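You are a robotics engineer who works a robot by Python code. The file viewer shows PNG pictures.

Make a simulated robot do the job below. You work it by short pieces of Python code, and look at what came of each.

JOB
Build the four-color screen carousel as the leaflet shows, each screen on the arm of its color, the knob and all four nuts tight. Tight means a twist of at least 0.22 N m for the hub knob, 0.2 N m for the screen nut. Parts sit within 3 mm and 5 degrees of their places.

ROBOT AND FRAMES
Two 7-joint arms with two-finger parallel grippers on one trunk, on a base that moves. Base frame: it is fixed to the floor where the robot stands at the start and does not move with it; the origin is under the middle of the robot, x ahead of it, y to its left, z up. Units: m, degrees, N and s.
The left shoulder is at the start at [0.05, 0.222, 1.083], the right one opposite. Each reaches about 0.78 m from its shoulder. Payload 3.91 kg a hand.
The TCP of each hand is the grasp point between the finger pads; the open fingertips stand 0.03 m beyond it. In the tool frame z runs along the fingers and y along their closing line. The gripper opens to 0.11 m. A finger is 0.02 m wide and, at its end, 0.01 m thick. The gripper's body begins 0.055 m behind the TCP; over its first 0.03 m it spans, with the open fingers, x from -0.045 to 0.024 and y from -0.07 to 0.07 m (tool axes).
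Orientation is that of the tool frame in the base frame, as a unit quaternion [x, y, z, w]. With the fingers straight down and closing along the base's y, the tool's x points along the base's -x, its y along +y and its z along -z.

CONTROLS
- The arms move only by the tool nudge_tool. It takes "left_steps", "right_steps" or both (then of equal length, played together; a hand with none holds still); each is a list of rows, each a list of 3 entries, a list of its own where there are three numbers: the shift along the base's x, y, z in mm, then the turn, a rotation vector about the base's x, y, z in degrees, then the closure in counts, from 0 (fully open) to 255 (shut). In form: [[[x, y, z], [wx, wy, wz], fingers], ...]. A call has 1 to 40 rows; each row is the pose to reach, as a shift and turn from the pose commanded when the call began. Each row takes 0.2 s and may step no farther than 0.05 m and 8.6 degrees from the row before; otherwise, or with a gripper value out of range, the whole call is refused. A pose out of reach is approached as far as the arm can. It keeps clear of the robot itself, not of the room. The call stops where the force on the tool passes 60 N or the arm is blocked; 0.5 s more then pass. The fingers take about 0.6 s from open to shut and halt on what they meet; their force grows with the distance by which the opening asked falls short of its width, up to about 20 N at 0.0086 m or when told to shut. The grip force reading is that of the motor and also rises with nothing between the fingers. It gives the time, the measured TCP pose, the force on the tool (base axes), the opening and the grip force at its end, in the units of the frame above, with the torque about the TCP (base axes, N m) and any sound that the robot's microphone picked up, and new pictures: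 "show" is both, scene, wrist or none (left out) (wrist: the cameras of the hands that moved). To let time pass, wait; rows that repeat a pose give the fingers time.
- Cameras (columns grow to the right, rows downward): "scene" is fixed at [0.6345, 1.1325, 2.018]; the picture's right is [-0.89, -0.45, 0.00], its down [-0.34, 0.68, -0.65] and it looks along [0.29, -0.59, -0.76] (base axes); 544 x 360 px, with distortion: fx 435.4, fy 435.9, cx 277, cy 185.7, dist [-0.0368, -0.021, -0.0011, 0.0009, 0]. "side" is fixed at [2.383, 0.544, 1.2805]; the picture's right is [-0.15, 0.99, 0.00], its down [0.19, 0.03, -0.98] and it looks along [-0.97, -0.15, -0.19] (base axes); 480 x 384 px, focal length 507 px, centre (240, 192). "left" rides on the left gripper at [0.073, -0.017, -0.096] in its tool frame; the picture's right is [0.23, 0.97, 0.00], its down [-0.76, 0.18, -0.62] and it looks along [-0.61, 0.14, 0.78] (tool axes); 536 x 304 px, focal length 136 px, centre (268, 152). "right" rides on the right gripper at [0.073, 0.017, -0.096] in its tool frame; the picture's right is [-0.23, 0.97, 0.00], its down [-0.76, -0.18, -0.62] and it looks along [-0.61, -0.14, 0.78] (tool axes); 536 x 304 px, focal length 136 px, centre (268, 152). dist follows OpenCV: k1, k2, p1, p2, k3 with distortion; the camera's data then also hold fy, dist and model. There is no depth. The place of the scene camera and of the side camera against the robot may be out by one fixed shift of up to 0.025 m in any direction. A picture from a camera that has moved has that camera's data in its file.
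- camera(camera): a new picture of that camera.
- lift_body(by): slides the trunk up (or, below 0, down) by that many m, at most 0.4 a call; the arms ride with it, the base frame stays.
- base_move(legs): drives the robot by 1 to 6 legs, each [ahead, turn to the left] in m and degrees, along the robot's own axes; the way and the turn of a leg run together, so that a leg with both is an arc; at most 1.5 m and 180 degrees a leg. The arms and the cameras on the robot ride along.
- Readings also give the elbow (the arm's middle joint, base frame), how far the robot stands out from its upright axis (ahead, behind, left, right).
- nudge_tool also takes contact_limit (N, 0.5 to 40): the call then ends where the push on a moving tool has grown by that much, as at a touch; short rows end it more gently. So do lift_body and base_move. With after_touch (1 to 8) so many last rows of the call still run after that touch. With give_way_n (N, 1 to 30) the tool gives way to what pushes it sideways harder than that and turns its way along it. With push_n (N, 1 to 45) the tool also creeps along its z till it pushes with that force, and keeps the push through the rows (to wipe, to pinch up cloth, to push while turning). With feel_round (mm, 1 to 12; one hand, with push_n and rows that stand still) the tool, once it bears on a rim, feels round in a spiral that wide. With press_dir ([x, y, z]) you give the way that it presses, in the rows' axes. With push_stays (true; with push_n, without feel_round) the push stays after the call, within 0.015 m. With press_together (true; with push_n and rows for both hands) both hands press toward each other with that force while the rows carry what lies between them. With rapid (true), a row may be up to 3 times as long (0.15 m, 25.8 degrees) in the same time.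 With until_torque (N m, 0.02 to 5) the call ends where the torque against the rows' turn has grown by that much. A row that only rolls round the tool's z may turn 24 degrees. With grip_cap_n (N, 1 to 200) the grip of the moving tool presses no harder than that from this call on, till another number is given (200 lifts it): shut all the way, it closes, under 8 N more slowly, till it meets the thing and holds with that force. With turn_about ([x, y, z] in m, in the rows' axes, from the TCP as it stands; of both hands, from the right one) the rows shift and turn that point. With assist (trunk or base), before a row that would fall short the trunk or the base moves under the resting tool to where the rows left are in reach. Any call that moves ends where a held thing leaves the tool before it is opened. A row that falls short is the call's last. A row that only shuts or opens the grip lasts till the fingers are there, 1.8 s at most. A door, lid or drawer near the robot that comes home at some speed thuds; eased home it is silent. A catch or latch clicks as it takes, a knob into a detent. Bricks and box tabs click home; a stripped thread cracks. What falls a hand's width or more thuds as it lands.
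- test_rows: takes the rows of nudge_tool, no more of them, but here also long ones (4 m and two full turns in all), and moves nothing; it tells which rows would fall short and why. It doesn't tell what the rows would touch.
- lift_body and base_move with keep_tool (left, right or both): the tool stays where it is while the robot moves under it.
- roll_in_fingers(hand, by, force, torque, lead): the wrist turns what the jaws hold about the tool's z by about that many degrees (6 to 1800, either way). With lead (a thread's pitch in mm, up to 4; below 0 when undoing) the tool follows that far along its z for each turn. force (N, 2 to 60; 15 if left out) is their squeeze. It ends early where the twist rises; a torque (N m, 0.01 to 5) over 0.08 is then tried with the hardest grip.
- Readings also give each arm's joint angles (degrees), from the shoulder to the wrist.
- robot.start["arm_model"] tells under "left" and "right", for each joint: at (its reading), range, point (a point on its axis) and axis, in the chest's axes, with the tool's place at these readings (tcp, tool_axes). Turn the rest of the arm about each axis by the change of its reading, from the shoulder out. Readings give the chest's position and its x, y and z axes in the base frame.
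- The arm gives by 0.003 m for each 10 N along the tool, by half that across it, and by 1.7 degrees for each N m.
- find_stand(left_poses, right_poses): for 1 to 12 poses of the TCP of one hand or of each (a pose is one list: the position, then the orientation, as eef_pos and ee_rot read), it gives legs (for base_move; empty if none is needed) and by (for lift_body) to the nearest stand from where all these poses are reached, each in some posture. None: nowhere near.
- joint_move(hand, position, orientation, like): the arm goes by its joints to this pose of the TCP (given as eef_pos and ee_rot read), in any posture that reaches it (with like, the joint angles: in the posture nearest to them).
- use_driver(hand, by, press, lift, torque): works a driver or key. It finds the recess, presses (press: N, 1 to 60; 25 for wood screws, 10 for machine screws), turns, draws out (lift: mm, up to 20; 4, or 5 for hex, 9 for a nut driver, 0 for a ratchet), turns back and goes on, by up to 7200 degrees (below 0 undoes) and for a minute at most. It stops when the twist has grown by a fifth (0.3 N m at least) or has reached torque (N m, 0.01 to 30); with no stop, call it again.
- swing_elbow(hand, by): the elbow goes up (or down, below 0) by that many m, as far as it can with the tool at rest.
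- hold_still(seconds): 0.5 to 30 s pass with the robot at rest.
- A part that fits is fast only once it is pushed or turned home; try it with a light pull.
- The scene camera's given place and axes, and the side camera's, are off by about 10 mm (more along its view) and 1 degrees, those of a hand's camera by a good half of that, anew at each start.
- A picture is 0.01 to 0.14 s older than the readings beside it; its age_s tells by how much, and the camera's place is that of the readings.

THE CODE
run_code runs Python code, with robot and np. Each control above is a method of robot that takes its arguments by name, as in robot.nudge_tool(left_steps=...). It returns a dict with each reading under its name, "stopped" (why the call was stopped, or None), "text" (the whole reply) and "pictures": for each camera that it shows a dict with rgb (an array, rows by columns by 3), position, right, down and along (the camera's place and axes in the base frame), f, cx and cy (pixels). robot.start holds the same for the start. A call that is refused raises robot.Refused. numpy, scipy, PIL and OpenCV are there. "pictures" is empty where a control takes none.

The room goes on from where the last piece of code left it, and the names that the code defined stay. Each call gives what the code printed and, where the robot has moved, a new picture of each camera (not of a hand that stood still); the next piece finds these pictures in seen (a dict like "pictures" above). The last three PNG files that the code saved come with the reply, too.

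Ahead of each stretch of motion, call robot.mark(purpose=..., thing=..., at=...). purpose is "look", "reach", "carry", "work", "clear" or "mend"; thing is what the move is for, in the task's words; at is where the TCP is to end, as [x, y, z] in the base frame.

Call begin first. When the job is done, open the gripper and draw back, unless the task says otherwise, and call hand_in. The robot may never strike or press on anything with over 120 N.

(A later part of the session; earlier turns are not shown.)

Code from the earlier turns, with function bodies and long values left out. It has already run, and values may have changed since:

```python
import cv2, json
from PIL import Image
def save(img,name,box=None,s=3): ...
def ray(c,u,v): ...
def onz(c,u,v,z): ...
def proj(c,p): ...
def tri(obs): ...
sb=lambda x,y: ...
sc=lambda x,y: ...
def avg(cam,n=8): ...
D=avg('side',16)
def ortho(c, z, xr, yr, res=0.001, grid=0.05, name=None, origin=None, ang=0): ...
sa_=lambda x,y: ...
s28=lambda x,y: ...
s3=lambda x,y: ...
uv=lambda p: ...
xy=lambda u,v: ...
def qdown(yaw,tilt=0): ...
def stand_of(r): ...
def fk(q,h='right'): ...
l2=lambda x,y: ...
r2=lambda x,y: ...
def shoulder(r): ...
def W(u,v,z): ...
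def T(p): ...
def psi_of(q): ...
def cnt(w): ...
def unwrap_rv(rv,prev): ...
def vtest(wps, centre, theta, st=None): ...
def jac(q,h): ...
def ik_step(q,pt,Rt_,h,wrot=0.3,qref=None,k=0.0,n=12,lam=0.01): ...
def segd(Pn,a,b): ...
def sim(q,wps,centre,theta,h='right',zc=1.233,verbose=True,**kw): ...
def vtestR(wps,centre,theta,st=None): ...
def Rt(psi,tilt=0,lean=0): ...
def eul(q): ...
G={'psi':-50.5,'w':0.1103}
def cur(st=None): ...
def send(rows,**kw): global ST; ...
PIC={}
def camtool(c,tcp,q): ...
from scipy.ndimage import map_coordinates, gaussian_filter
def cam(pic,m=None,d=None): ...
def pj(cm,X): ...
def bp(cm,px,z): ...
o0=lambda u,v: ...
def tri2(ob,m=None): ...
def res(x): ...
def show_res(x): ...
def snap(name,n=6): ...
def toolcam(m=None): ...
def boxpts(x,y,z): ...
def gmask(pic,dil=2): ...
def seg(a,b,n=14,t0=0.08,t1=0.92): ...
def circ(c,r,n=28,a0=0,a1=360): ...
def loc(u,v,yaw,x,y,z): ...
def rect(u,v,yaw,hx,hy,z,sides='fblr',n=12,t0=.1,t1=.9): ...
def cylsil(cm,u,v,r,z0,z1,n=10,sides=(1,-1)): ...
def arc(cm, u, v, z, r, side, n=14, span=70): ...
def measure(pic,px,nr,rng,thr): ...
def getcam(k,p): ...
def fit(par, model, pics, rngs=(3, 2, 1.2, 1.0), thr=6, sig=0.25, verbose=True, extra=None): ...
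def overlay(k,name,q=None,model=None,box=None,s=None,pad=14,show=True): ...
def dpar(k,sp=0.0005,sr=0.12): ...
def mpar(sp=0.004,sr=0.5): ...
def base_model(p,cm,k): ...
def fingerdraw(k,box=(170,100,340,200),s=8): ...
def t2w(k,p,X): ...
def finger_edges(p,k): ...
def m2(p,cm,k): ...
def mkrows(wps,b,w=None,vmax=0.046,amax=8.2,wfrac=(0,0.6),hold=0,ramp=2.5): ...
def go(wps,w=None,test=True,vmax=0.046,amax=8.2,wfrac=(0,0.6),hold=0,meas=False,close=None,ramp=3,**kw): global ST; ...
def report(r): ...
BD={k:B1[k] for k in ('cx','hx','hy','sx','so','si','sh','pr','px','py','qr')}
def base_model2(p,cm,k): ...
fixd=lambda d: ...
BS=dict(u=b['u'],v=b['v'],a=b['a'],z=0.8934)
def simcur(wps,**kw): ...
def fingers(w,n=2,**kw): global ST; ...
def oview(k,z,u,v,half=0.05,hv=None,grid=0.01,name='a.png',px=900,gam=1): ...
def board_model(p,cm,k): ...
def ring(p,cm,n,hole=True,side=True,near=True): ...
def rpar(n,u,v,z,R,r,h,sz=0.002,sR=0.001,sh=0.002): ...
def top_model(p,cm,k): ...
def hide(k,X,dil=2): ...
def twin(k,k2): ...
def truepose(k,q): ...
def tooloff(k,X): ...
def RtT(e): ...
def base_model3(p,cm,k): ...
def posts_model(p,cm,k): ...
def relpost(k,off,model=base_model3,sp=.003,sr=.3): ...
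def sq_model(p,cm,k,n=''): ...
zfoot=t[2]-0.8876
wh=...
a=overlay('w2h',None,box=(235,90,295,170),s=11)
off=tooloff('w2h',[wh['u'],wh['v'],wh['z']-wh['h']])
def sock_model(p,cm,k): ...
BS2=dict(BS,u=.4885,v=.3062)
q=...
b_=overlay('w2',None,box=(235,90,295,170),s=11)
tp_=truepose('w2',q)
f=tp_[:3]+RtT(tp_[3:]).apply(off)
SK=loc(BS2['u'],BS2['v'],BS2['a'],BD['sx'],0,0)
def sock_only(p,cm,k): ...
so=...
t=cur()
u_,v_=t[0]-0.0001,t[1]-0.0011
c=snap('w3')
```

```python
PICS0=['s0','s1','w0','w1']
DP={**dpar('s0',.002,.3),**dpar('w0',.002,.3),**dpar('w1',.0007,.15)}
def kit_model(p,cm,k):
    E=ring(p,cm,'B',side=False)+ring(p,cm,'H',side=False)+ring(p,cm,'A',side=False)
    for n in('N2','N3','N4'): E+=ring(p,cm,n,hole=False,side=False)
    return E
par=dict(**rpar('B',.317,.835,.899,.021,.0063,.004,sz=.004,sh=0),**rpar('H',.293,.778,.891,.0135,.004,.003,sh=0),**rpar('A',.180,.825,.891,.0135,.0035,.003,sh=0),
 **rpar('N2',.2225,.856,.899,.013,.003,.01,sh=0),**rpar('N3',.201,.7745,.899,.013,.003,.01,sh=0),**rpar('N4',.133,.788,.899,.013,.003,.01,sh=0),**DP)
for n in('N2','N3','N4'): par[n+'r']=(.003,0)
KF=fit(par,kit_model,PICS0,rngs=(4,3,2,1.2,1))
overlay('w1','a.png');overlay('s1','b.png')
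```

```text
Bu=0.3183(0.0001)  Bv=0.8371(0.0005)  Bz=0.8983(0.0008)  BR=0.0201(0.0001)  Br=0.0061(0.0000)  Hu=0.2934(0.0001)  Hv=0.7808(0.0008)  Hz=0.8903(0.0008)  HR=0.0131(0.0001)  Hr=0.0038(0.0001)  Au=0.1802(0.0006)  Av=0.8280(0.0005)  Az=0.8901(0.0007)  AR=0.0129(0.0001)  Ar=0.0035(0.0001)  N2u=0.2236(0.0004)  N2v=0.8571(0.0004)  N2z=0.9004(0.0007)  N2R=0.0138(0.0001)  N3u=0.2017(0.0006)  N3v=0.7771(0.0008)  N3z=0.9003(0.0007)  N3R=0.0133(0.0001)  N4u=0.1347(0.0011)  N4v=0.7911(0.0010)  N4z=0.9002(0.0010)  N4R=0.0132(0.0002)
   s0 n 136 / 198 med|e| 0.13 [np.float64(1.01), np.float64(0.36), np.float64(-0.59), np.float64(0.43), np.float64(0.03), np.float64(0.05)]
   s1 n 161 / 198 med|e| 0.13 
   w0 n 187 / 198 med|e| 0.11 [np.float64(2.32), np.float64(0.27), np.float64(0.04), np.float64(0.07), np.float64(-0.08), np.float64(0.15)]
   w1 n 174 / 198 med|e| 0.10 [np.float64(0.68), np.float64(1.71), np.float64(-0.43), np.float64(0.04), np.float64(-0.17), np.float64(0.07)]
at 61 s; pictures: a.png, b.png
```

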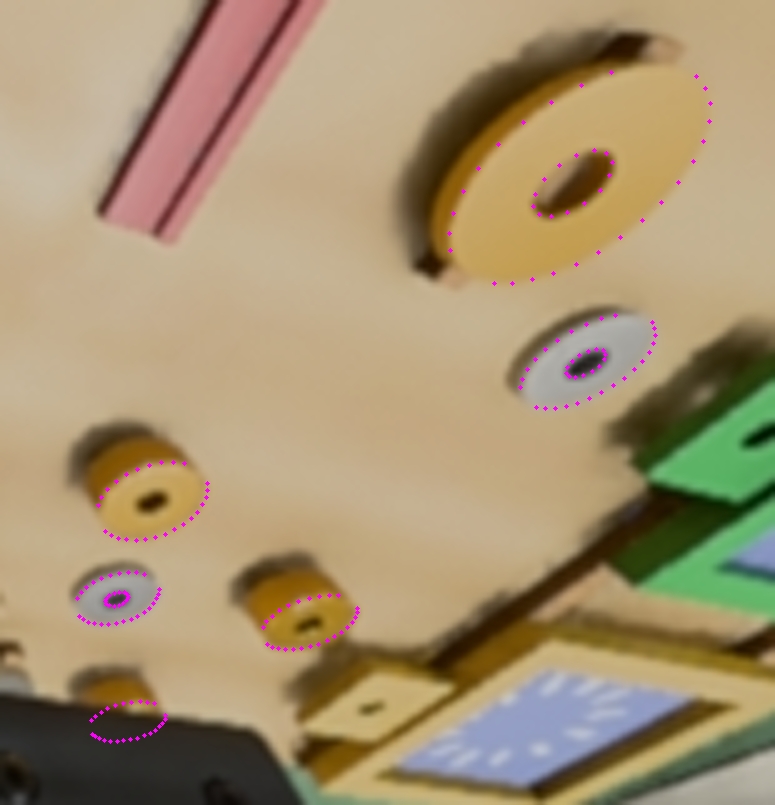

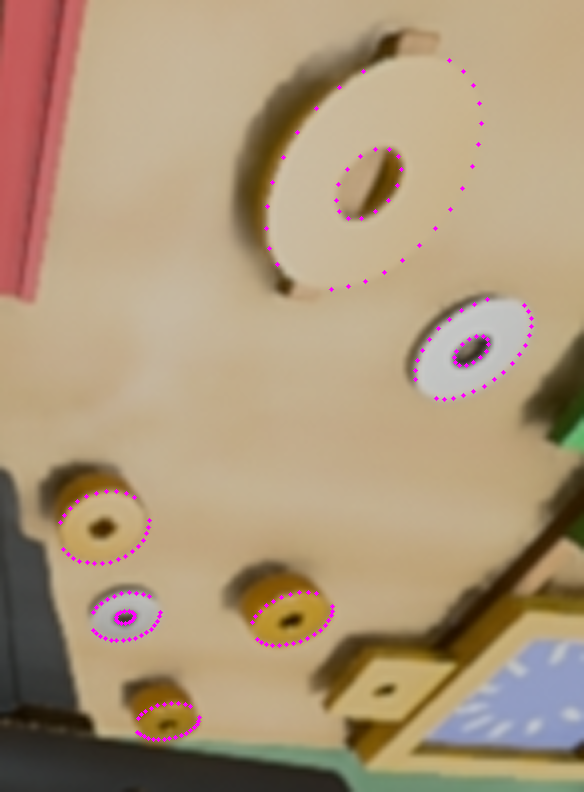

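```python
t=cur();SKT=t[:2]+RtT(t[3:]).apply(off)[:2];print('square post at',SKT)
robot.mark(purpose="clear",thing="square post",at=list(W(t[0],t[1],0.99)))
fingers(0.038)
wp=[(t[0],t[1],0.975,t[3]),(t[0]+.003,t[1]+.04,1.0,178),(0.35,0.62,1.0,182),(0.325,0.80,0.975,185),(0.3183,0.8371,0.952,185)]
robot.mark(purpose="reach",thing="brass washer",at=list(W(0.3183,0.8371,0.952)))
r=go(wp,ramp=4,w=0.058)
c=snap('b0');save(c['rgb'],'a.png',(100,0,536,200),3.5)
bf=fit(rpar('',.3183,.8371,.8983,.0201,.0062,.0045,sz=.0005,sR=.0003,sh=.001),lambda p,cm,k:ring(p,cm,'',side=False),['b0'],rngs=(4,3,2,1.2));overlay('b0','b.png')
```

```text
square post at [0.3551 0.3107]
t 61.2 pose [0.3547 0.3118 0.9454] [177.26  -0.11  -0.04] F [ 0.6 -0.7 -0.4] M [ 0.018  0.026 -0.02 ] open 0.0384 grip 0.0
   q [95.4, 62.8, -115.7, 87.0, -86.4, 69.3, 70.7] elbow [0.258 0.566 1.233] chest z 1.2298
   > left_mean force: [0.59, 0.0, 0.53]
t 64.6 pose [0.3182 0.8375 0.95  ] [185.09   0.12   0.39] F [-0.4 -0.7  0.4] M [ 0.014 -0.002 -0.01 ] open 0.0572 grip 0.1
   q [106.2, 130.9, -106.4, 75.0, -98.8, 83.6, 1.3] elbow [0.035 0.803 1.176] chest z 1.2327
   err mm [-0.1  0.4 -2. ] rows 15
u=0.3174(0.0003)  v=0.8350(0.0001)  z=0.8983(0.0005)  R=0.0201(0.0001)  r=0.0061(0.0001)  h=0.0045(0.0010)
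   b0 n 37 / 40 med|e| 0.13
at 65 s; pictures: scene, left, side, a.png, b.png
```

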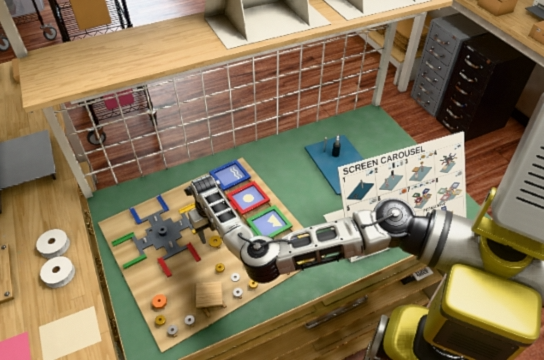

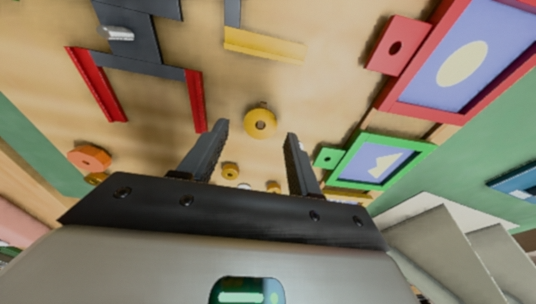

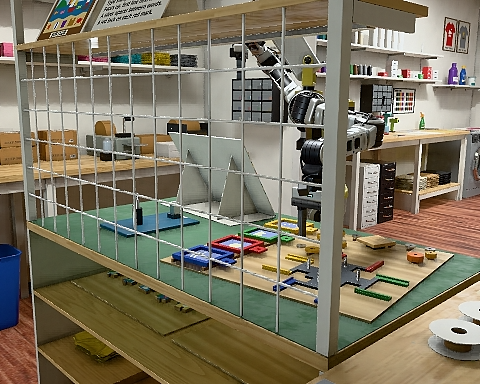

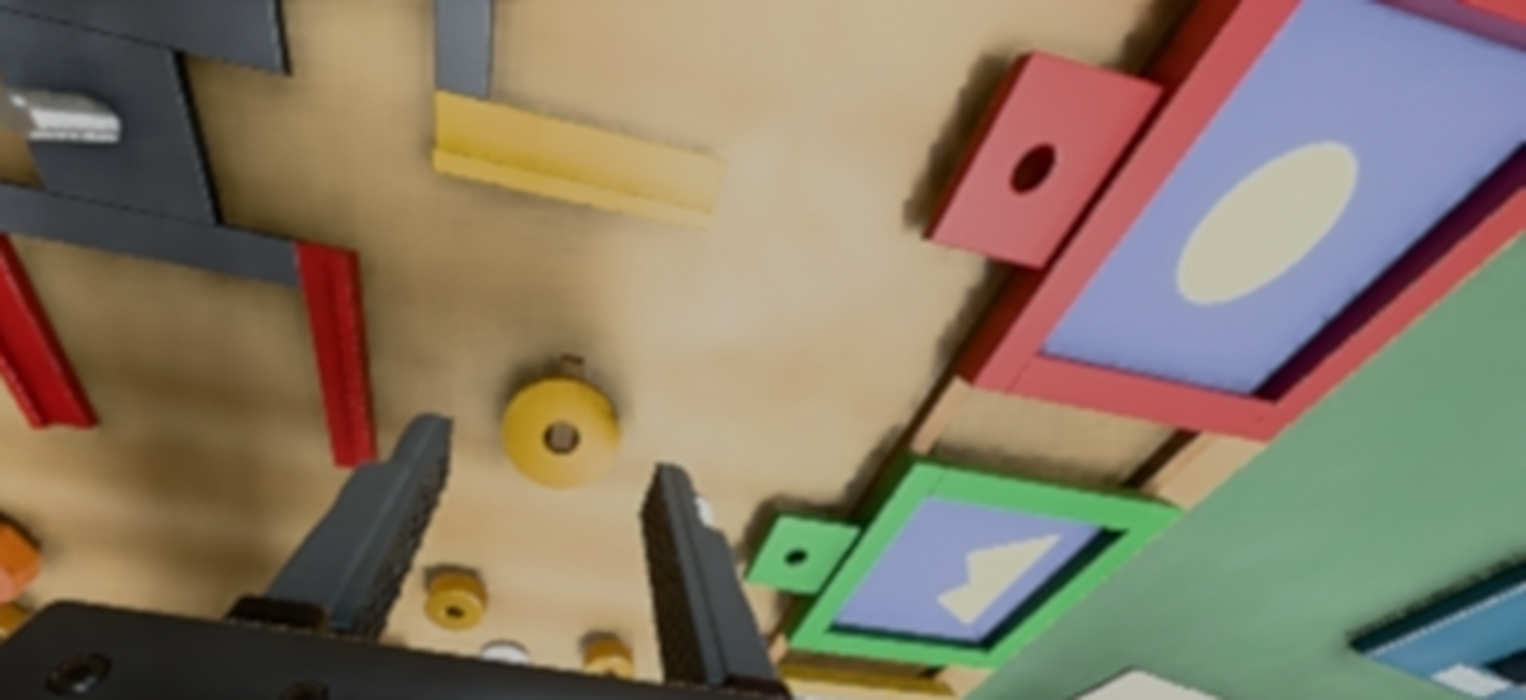

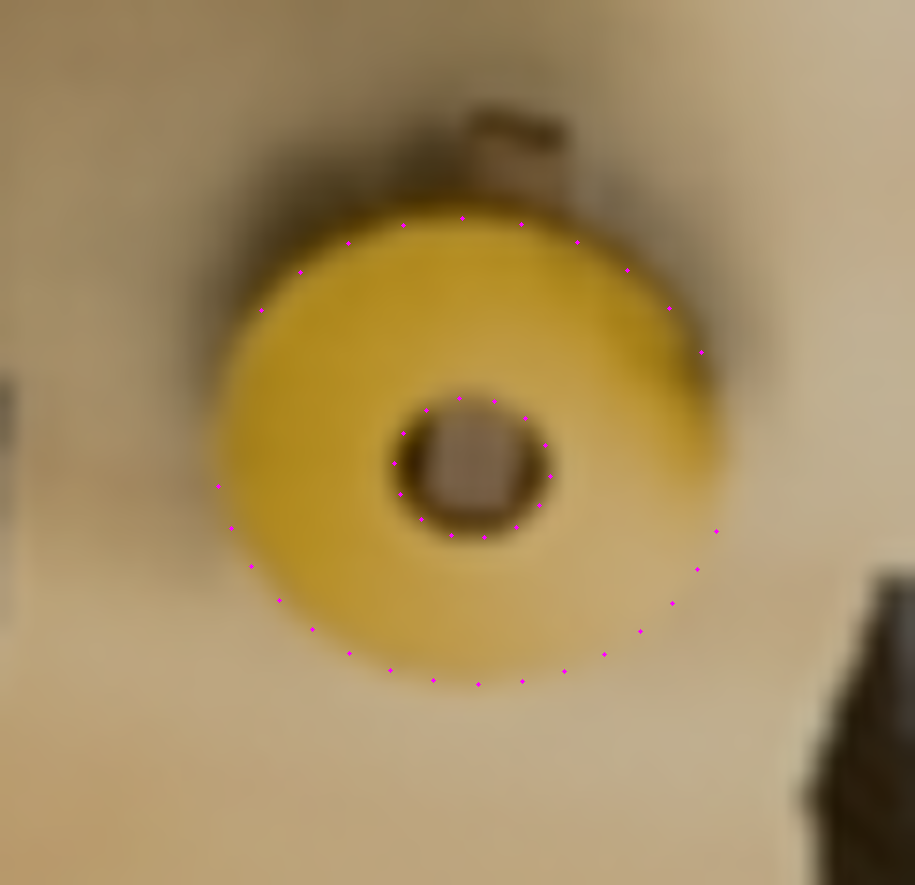

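```python
robot.mark(purpose="reach",thing="brass washer",at=list(W(bf['u'],bf['v'],0.921)))
r=go([(bf['u'],bf['v'],0.935,185),(bf['u'],bf['v'],0.921,185)],vmax=0.016,meas=True,w=0.05,wfrac=(0,1),close=0.0)
G['cmd']=cur();t=cur()
c=snap('b1');c['sm']=gaussian_filter(c['rgbf'],(.5,.5,0));c['mask']=gmask(c,0)
bh=fit(rpar('',t[0],t[1],.8983,.020,.0062,.0045,sz=.001,sR=.0001,sh=0),lambda p,cm,k:ring(p,cm,'',side=False),['b1'],rngs=(3,2,1.2));overlay('b1','a.png')
off=tooloff('b1',[bh['u'],bh['v'],bh['z']]);print(off*1000)
```

```text
t 66.7 pose [0.3176 0.8354 0.9216] [185.09  -0.16  -0.28] F [-0.6  0.6  0. ] M [-0.016 -0.012  0.   ] open 0.0391 grip 20.0
   q [109.0, 131.3, -111.7, 74.4, -100.4, 79.6, 1.7] elbow [0.033 0.8   1.167] chest z 1.2325
   > left_mean force: [-0.17, -0.07, -0.02]
   err mm [0.2 0.4 0.6] rows 6
u=0.3192(0.0004)  v=0.8358(0.0001)  z=0.8991(0.0006)  R=0.0200(0.0001)  r=0.0061(0.0001)
   b1 n 31 / 40 med|e| 0.09 
[ 1.5347 -0.1828 22.5469]
at 67 s; pictures: scene, left, side, a.png
```

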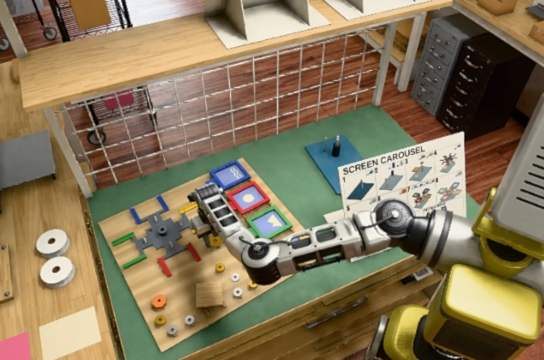

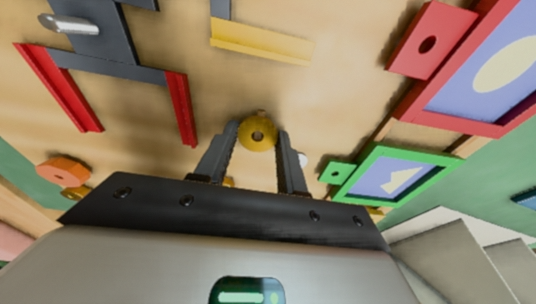

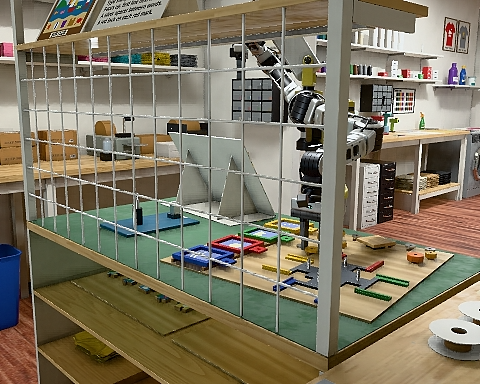

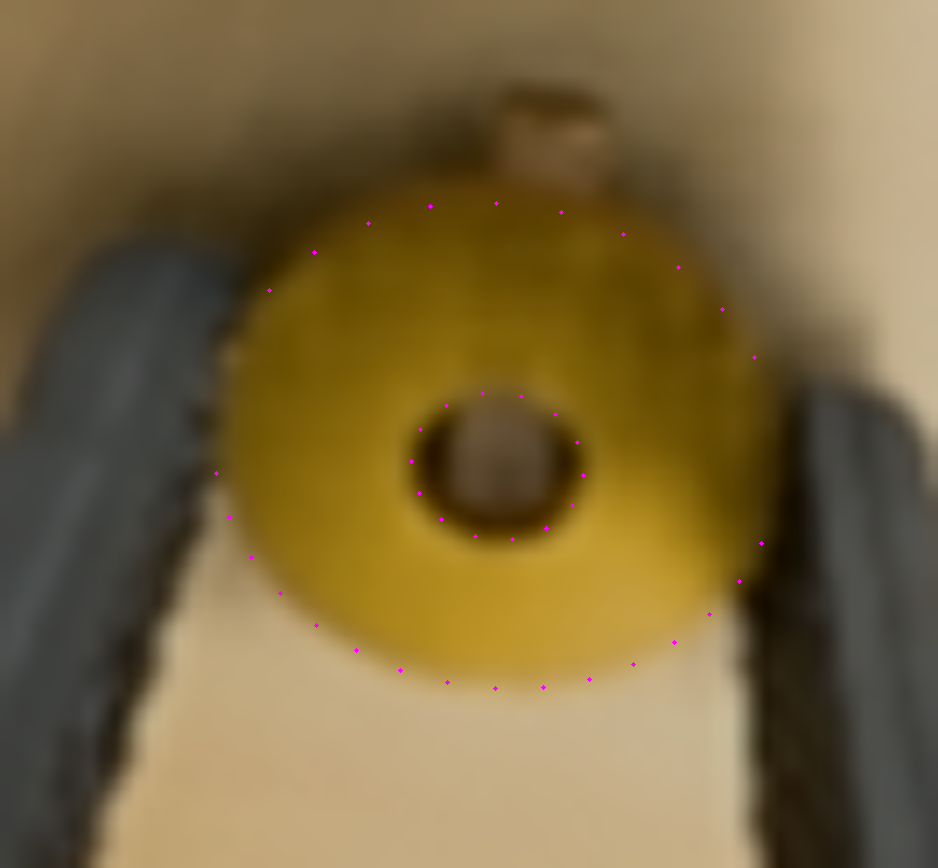

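```python
POST=np.array([0.4886,0.3066]);t=cur()
wp=[(t[0]+.002,t[1]-.002,0.95,185),(0.39,0.62,1.015,182),(0.465,0.39,1.03,180),(POST[0]-.001,POST[1]+.001,1.026,180)]
robot.mark(purpose="carry",thing="brass washer",at=list(W(*POST,0.97)))
r=go(wp,ramp=4)
c=snap('b2');t=cur();save(c['rgb'],'a.png',(190,30,330,170),7)
twin('b2','b2h');f=t[:3]+RtT(t[3:]).apply(off)
bh=fit(rpar('',*f,.020,.0062,.0045,sz=.0005,sR=.0001,sh=0),lambda p,cm,k:ring(p,cm,'',side=False),['b2h'],rngs=(3,2,1.2));overlay('b2h','b.png')
off=tooloff('b2h',[bh['u'],bh['v'],bh['z']]);print(off*1000)
simcur([(*POST,0.97,180)])
```

```text
t 70.2 pose [0.4881 0.3086 1.0274] [179.94   0.07   0.15] F [ 0.5  0.6 -1.2] M [-0.008  0.044 -0.04 ] open 0.0391 grip 20.5
   q [94.3, 46.2, -107.0, 37.1, -77.1, 84.1, 40.0] elbow [0.256 0.478 1.239] chest z 1.2315
   err mm [0.5 1.  1.4] rows 15
u=0.4896(0.0003)  v=0.3091(0.0001)  z=1.0055(0.0004)  R=0.0201(0.0001)  r=0.0064(0.0001)
   b2h n 31 / 40 med|e| 0.26 
[ 1.5036 -0.5081 21.9051]
(0.489, 0.307, 0.97, 180.0, 0.0) [  87.   44. -107.   34.  -76.   78.   39.] err 0.000 0.0 elbow [0.256 0.468 1.214] clear 0.073
at 70 s; pictures: scene, left, side, a.png, b.png
```

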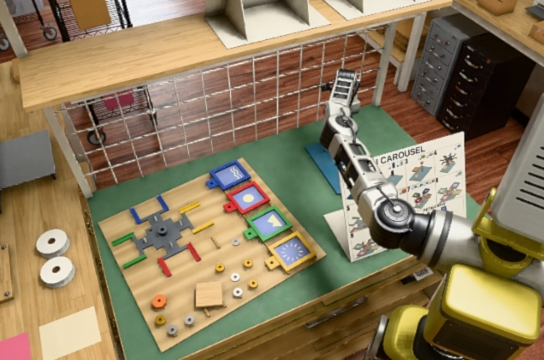

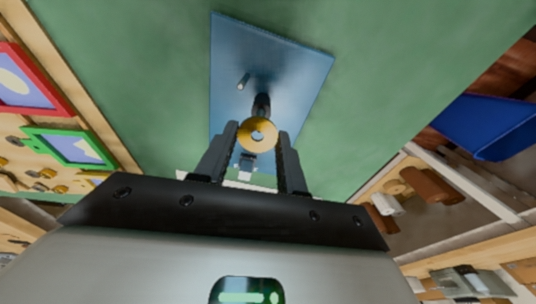

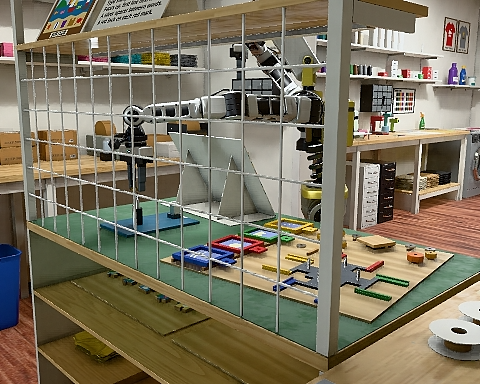

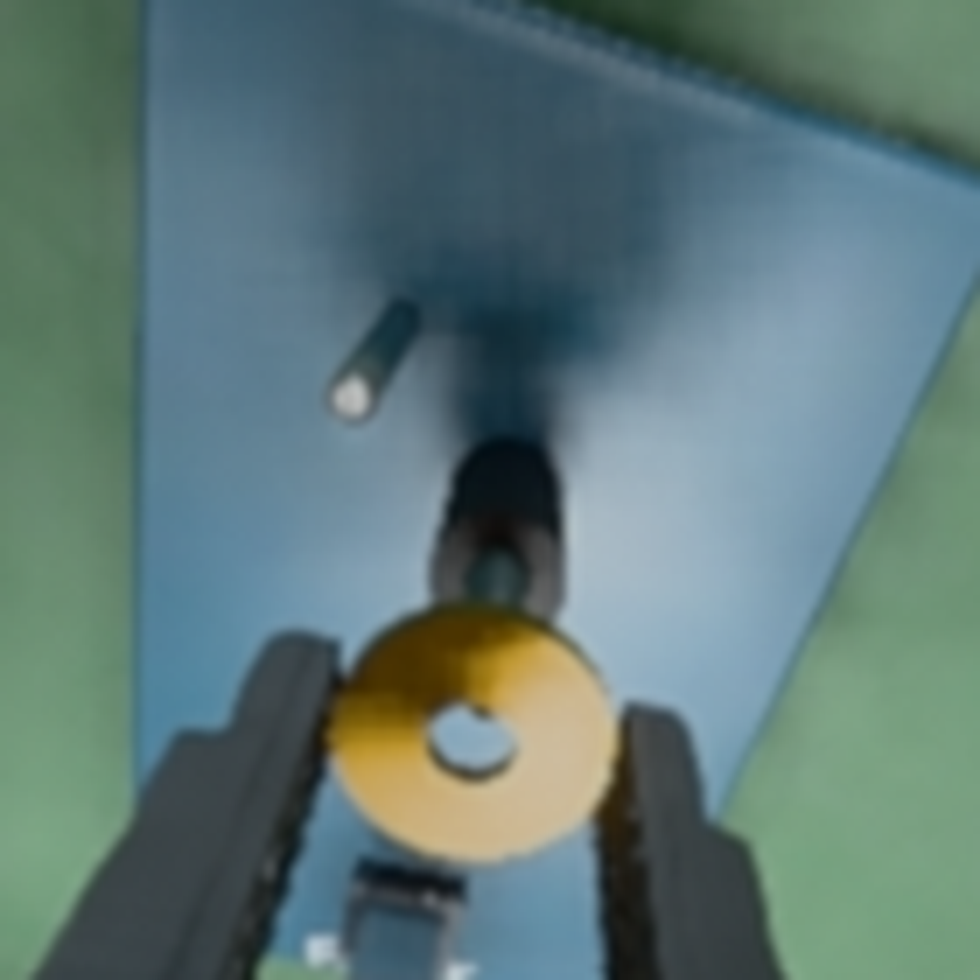

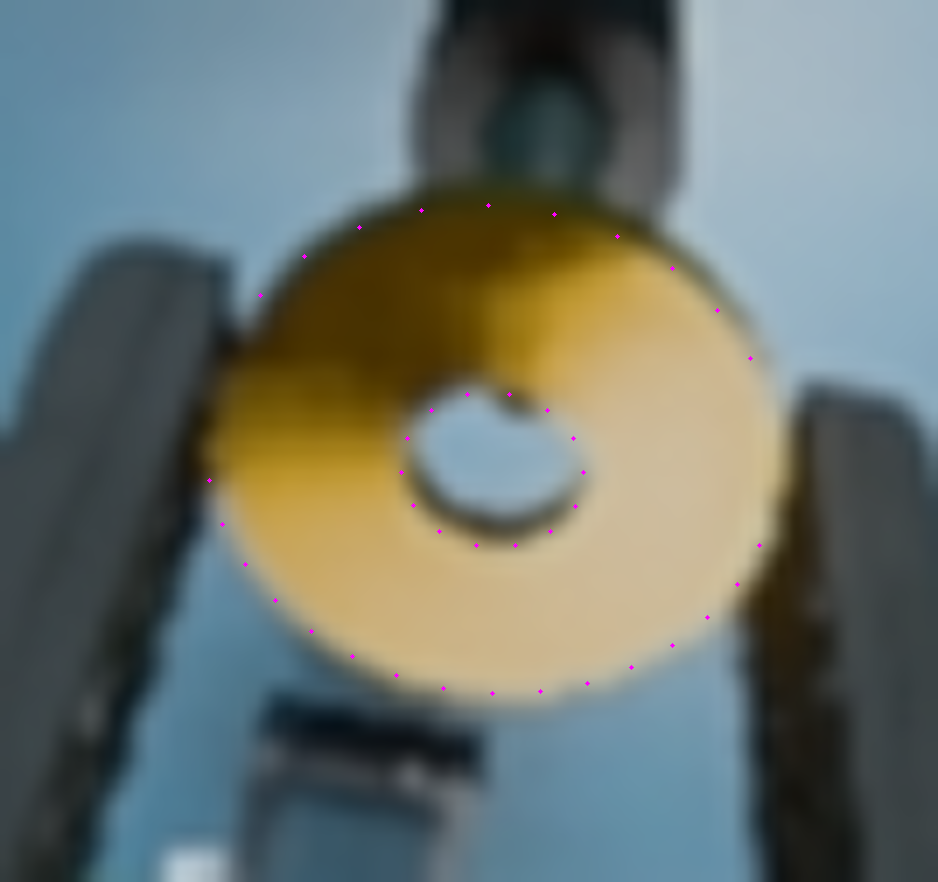

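```python
off=np.array([0.0013,-0.0001,0.0225])
hide('b2',t2w('b2',{},np.vstack([circ(off,.0205)[0],circ(off+[0,0,.005],.0205)[0]])),1)
def slv_model(p,cm,k):
    u,v,z=p['u'],p['v'],0.8934
    E=cylsil(cm,u,v,p['R'],z+.004,z+.044,12)+[arc(cm,u,v,z,p['R'],-1,12),arc(cm,u,v,z+p['h'],p['R'],-1,8,50)]
    c=loc(u,v,BS['a'],.03,.03,z);return E+cylsil(cm,c[0],c[1],p['qr'],z+.004,z+.065,10)+[arc(cm,c[0],c[1],z,p['qr'],-1,5),arc(cm,c[0],c[1],p['qz'],p['qr'],1,7)]
q=fit(dict(u=(POST[0],.003),v=(POST[1],.003),R=(.0135,.0003),h=(.0483,.001),qr=(.004,.0003),qz=(.966,.002)),slv_model,['b2']);overlay('b2','b.png')
f=t[:3]+RtT(t[3:]).apply(off);d=np.array([q['u'],q['v']])-f[:2];print('shift mm',d*1000)
assert np.linalg.norm(d)<0.005
u_,v_=t[0]+d[0],t[1]+d[1]
r=go([(u_,v_,1.018,180),(u_,v_,0.966,180)],vmax=0.005,meas=True,contact_limit=5,ramp=1.5)
c=snap('b3');save(c['rgb'],'a.png',(190,50,330,190),7)
```

```text
u=0.4885(0.0001)  v=0.3070(0.0001)  R=0.0131(0.0001)  h=0.0489(0.0007)  qr=0.0037(0.0001)  qz=0.9585(0.0008)
   b2 n 73 / 76 med|e| 0.11 
shift mm [-0.8765 -1.6116]
t 73.5 pose [0.4866 0.3064 0.9687] [179.94   0.07   0.15] F [ 0.3 -0.   0.3] M [-0.018 -0.026  0.01 ] open 0.0391 grip 19.7
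   q [87.1, 44.7, -106.0, 34.7, -76.1, 78.1, 39.0] elbow [0.256 0.473 1.213] chest z 1.2314
   > stopped in row 13 (left hand): the force on the tool changed by as much as was asked; the commanded pose now lies on the row's line, as far along as the tool got
   err mm [-0.6 -0.5  2.7] rows 13
at 74 s; pictures: scene, left, side, b.png, a.png
```

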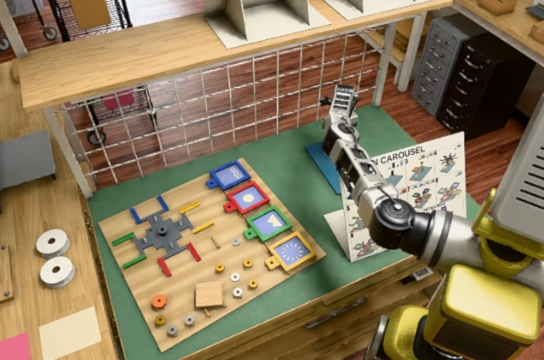

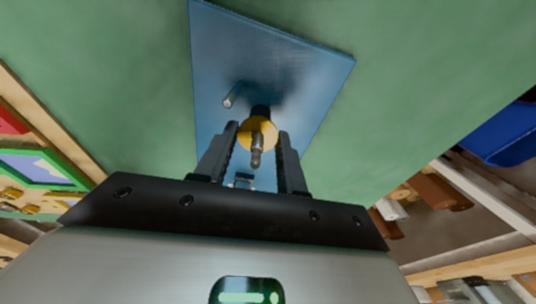

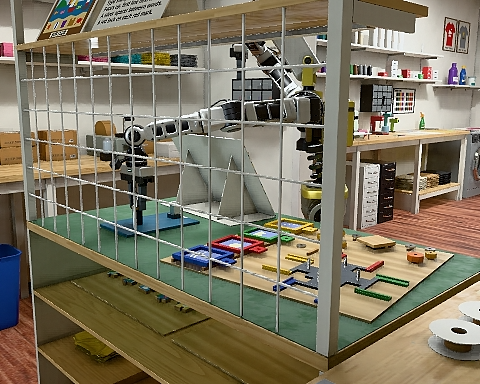

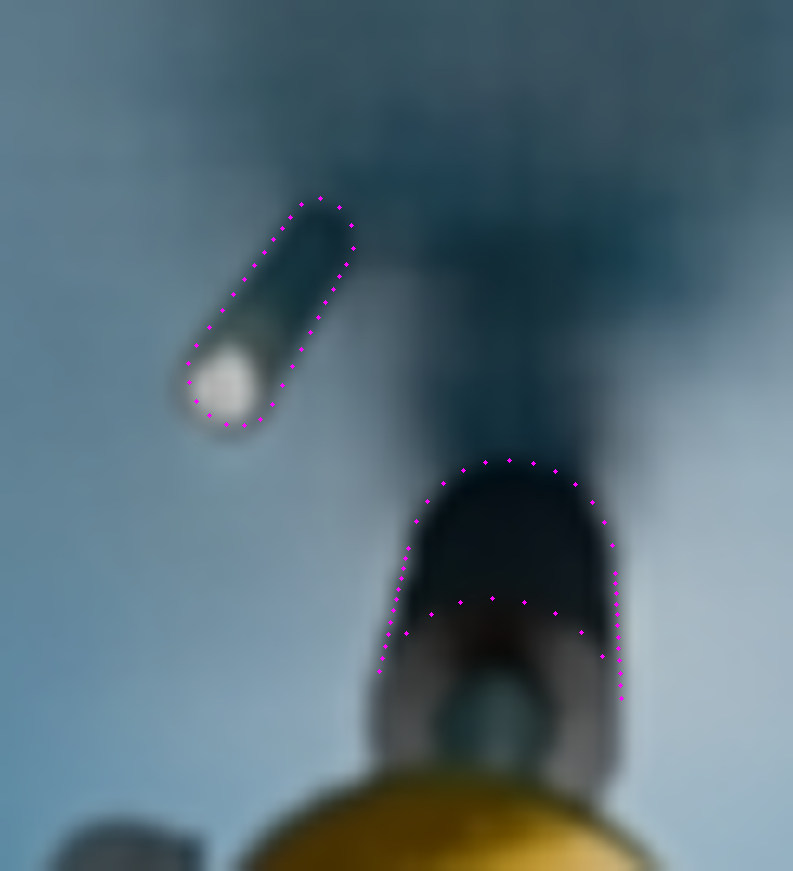

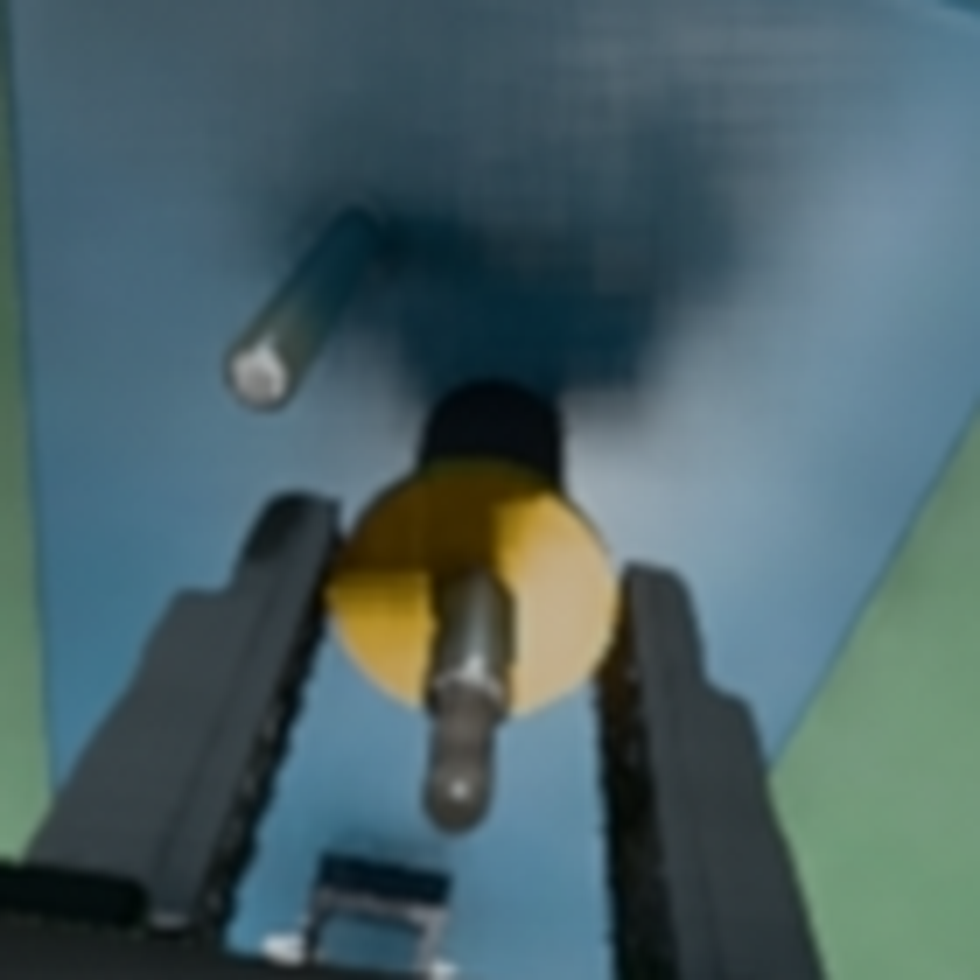

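```python
for k,pts in [('s0',[(716,382),(832,437),(783,508)]),('p1',[(1465,437),(1457,488)])]:
    print(k,[bp(cam(PIC[k]),s3(*a),0.906).round(4) for a in pts])
print(tri2([('s0',s3(716,382)),('s1',(150+451/5-.5,40+562/5-.5)),('L2',l2(1178,377))]),tri2([('w0',(100+752/5-.5,818/5-.5)),('L2',l2(1243,307))]))
t=cur()
robot.mark(purpose="clear",thing="brass washer",at=list(W(t[0],t[1],1.03)))
fingers(0.054)
wp=[(t[0],t[1],1.005,180),(t[0]-.006,t[1]+.02,1.03,179),(0.36,0.64,1.025,170),(0.20,0.87,0.985,161),(0.157,0.912,0.965,160)]
simcur(wp)
robot.mark(purpose="reach",thing="wooden platen",at=list(W(0.157,0.912,0.965)))
r=go(wp,ramp=4,w=0.09,wfrac=(0.3,0.8))
c=snap('t0');save(c['rgb'],'a.png',(100,0,436,200),4.5);oview('t0',0.906,0.155,0.91,0.08,name='b.png')
```

```text
s0 [array([0.1997, 0.9385, 0.906 ]), array([0.1799, 0.8728, 0.906 ]), array([0.1189, 0.8878, 0.906 ])]
p1 [array([0.1808, 0.848 , 0.906 ]), array([0.2013, 0.9253, 0.906 ])]
[0.2004 0.936  0.9078] [0.1327 0.9591 0.9028]
t 74.2 pose [0.4867 0.3067 0.9698] [179.94   0.07   0.15] F [-0.3 -0.9 -0.4] M [ 0.016  0.012 -0.03 ] open 0.0539 grip 0.1
   q [87.1, 45.1, -106.1, 35.3, -76.2, 78.0, 39.3] elbow [0.257 0.47  1.215] chest z 1.2315
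   > left_mean force: [-0.05, -0.09, 0.11]
(0.487, 0.306, 1.005, 180.0, 0.0) [  92.   46. -106.   38.  -77.   82.   41.] err 0.000 0.0 elbow [0.258 0.477 1.232] clear 0.089
(0.481, 0.326, 1.03, 179.0, 0.0) [  96.   53. -107.   47.  -79.   84.   43.] err 0.000 0.0 elbow [0.26  0.51  1.247] clear 0.106
(0.36, 0.64, 1.025, 170.0, 0.0) [ 106.  116. -101.   97.  -97.   94.   22.] err 0.000 0.0 elbow [0.106 0.777 1.196] clear 0.116
(0.2, 0.87, 0.985, 161.0, 0.0) [  67.  147. -109.   94.  -70.   59.  -30.] err 0.000 0.0 elbow [-0.042  0.803  1.318] clear 0.218
(0.157, 0.912, 0.965, 160.0, 0.0) [  63.  147. -119.   89.  -59.   50.  -46.] err 0.000 0.0 elbow [-0.04   0.798  1.333] clear 0.279
t 79.4 pose [0.157  0.9113 0.9654] [160.17  -0.15  -0.21] F [ 0.3 -0.2 -0.3] M [0.004 0.028 0.01 ] open 0.0898 grip 0.0
   q [62.4, 146.7, -119.3, 88.9, -58.2, 49.5, -45.7] elbow [-0.039  0.797  1.333] chest z 1.2307
   err mm [-0.  -0.7  0.4] rows 19
at 79 s; pictures: scene, left, side, a.png, b.png
```

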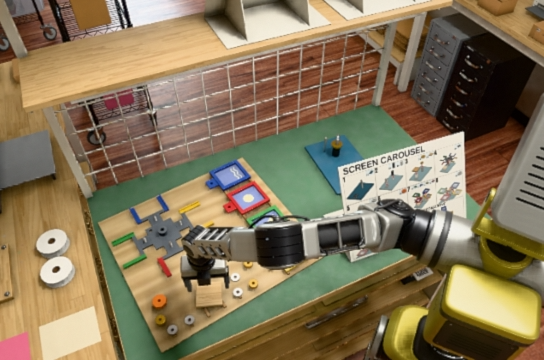

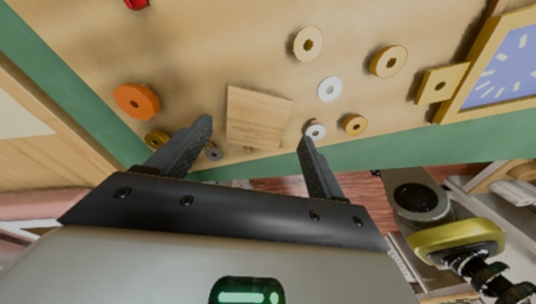

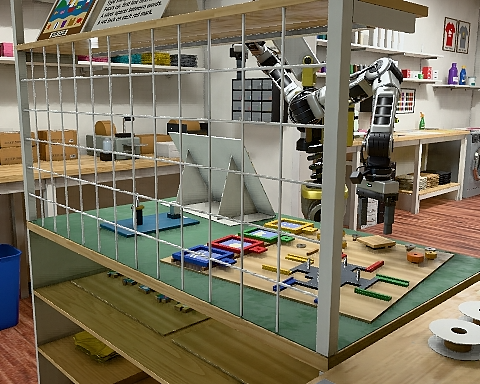

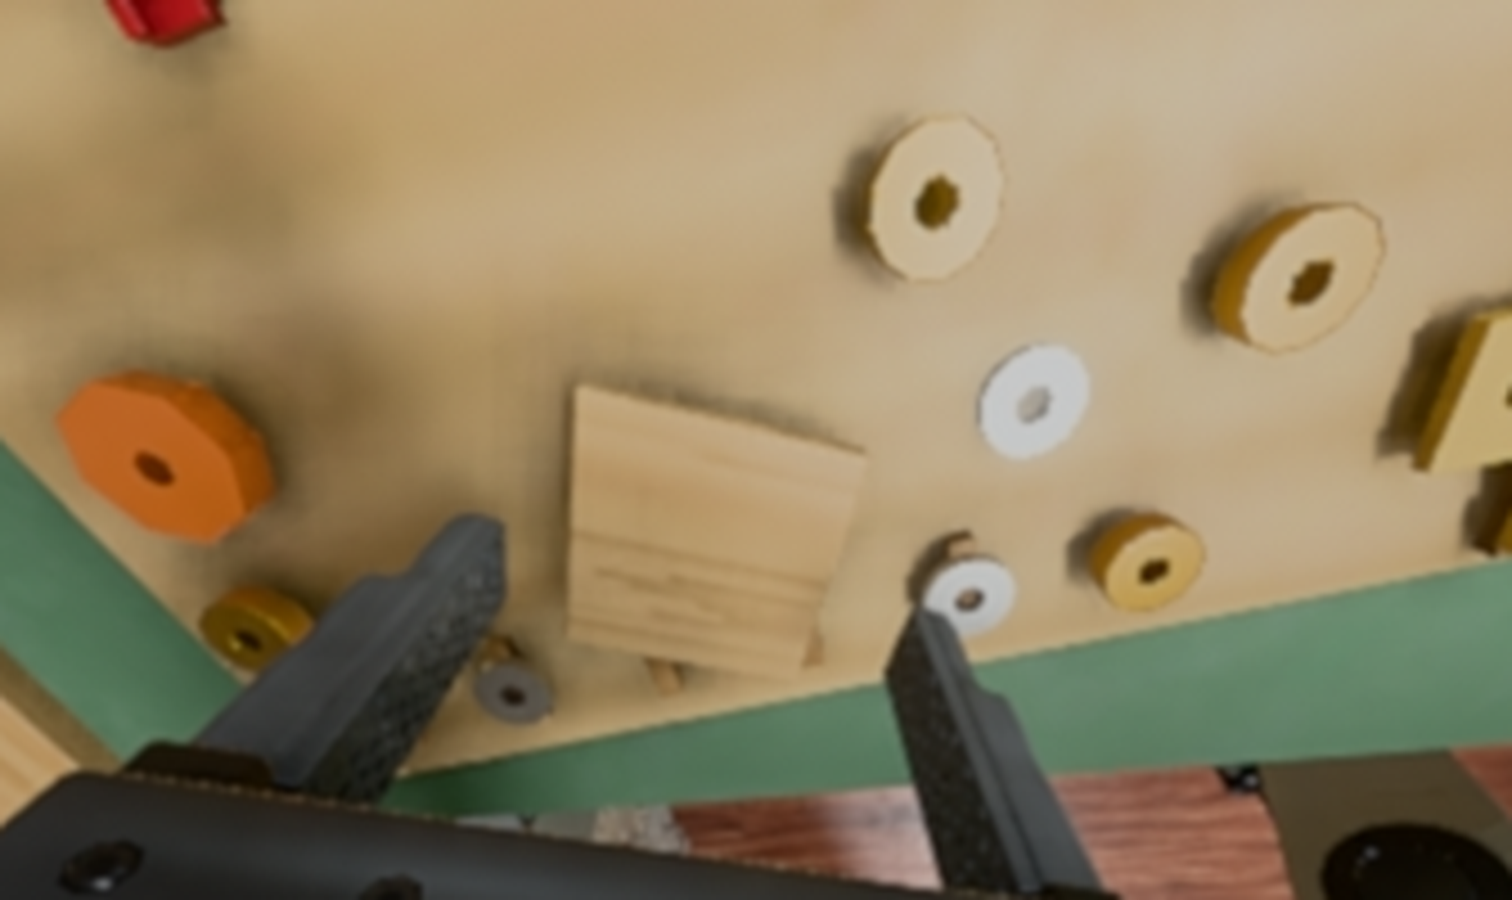

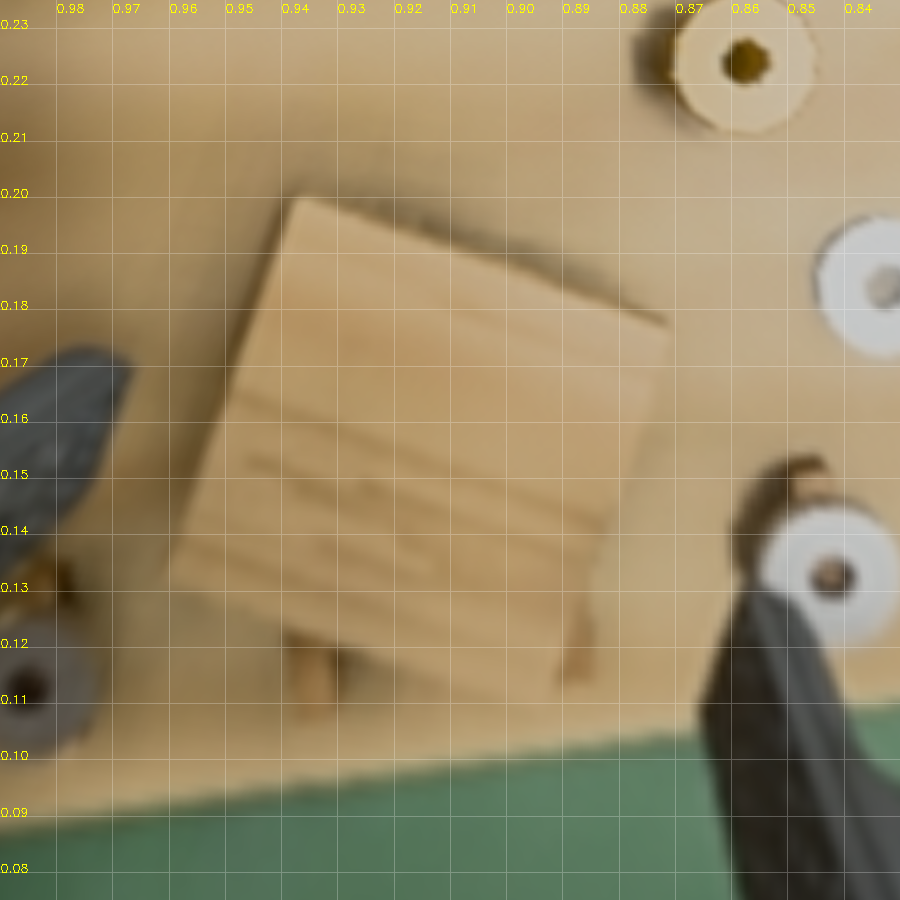

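```python
def top_sq(p,cm,k): return rect(p['u'],p['v'],p['a'],p['sx'],p['sy'],p['z'],n=14,t0=.08,t1=.92)
DPk={k+'d%d'%i:(KF[k+'d%d'%i],0) for k in('s0','w0','w1') for i in range(6)}
pf=fit(dict(u=(.155,.003),v=(.917,.003),a=(-19.5,2),z=(.906,.003),sx=(.035,.001),sy=(.035,.001),**DPk),top_sq,['t0','s0','w0'],thr=4);overlay('t0','a.png')
pf1=fit(dict(u=(.155,.003),v=(.917,.003),a=(-19.5,2),z=(.906,.003),sx=(.035,.00005),sy=(.035,.00005)),top_sq,['t0'],thr=4)
im1=cv2.resize(PIC['p1']['rgb'][115:185,465:536],None,fx=10,fy=10,interpolation=cv2.INTER_CUBIC)
im2=cv2.resize(D['rgb'][222:257,360:402],None,fx=20,fy=20,interpolation=cv2.INTER_CUBIC)
Image.fromarray(np.hstack([im1,im2])).save('b.png')
Dn=avg('side',8);save(Dn['rgb'],'c.png',(345,225,410,260),20)
for wp in ([(0.155,0.917,0.93,160),(0.16,0.915,0.96,160),(0.35,0.66,1.01,170),(0.36,0.40,1.01,177),(0.355,0.311,0.99,177),(0.355,0.311,0.97,177)],
           [(0.155,0.917,0.93,160),(0.16,0.917,0.955,160),(0.32,0.90,0.975,165),(0.42,0.70,1.0,170),(0.38,0.40,1.01,177),(0.355,0.311,0.99,177),(0.355,0.311,0.97,177)]):
    simcur(wp);print()
```

```text
u=0.1533(0.0001)  v=0.9159(0.0001)  a=-19.0647(0.1408)  z=0.9035(0.0002)  sx=0.0367(0.0001)  sy=0.0363(0.0001)
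   t0 n 56 / 56 med|e| 0.21 
   s0 n 28 / 56 med|e| 0.23 [np.float64(1.01), np.float64(0.36), np.float64(-0.59), np.float64(0.43), np.float64(0.03), np.float64(0.05)]
   w0 n 23 / 56 med|e| 0.12 [np.float64(2.32), np.float64(0.27), np.float64(0.04), np.float64(0.07), np.float64(-0.08), np.float64(0.15)]
u=0.1565(0.0001)  v=0.9147(0.0001)  a=-19.3450(0.1582)  z=0.9104(0.0003)  sx=0.0351(0.0000)  sy=0.0349(0.0000)
   t0 n 56 / 56 med|e| 0.18 
(0.155, 0.917, 0.93, 160.0, 0.0) [  67.  144. -125.   85.  -59.   47.  -47.] err 0.000 0.0 elbow [-0.031  0.803  1.309] clear 0.277
(0.16, 0.915, 0.96, 160.0, 0.0) [  64.  146. -120.   87.  -58.   50.  -47.] err 0.000 0.0 elbow [-0.035  0.797  1.327] clear 0.277
(0.35, 0.66, 1.01, 170.0, 0.0) [ 31. 123. -71.  98. -62.  55.  12.] err 0.000 0.0 elbow [0.12  0.735 1.358] clear 0.220
(0.36, 0.4, 1.01, 177.0, 0.0) [  27.   72.  -19.   98. -105.  101.   61.] err 0.000 0.0 elbow [0.219 0.647 1.152] clear 0.078
(0.355, 0.311, 0.99, 177.0, 0.0) [  42.   54.  -29.   89. -117.  106.   64.] err 0.000 0.0 elbow [0.231 0.561 1.107] clear 0.039
(0.355, 0.311, 0.97, 177.0, 0.0) [  40.   54.  -30.   88. -118.  104.   64.] err 0.000 0.0 elbow [0.227 0.563 1.101] clear 0.042

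(0.155, 0.917, 0.93, 160.0, 0.0) [  67.  144. -125.   85.  -59.   47.  -47.] err 0.000 0.0 elbow [-0.031  0.803  1.309] clear 0.277
(0.16, 0.917, 0.955, 160.0, 0.0) [  64.  145. -121.   86.  -58.   50.  -47.] err 0.000 0.0 elbow [-0.034  0.799  1.323] clear 0.277
(0.32, 0.9, 0.975, 165.0, 0.0) [  63.  121. -111.   59.  -52.   63.  -39.] err 0.000 0.0 elbow [0.087 0.781 1.286] clear 0.273
(0.42, 0.7, 1.0, 170.0, 0.0) [ 45. 109. -75.  73. -67.  68.   2.] err 0.000 0.0 elbow [0.152 0.738 1.291] clear 0.253
(0.38, 0.4, 1.01, 177.0, 0.0) [ 49.  78. -48.  93. -98.  93.  59.] err 0.000 0.0 elbow [0.228 0.646 1.19 ] clear 0.098
(0.355, 0.311, 0.99, 177.0, 0.0) [  54.   62.  -50.   89. -106.   97.   68.] err 0.000 0.0 elbow [0.244 0.576 1.152] clear 0.051
(0.355, 0.311, 0.97, 177.0, 0.0) [  52.   62.  -51.   88. -107.   94.   68.] err 0.000 0.0 elbow [0.242 0.577 1.146] clear 0.048
at 79 s; pictures: a.png, b.png, c.png
```

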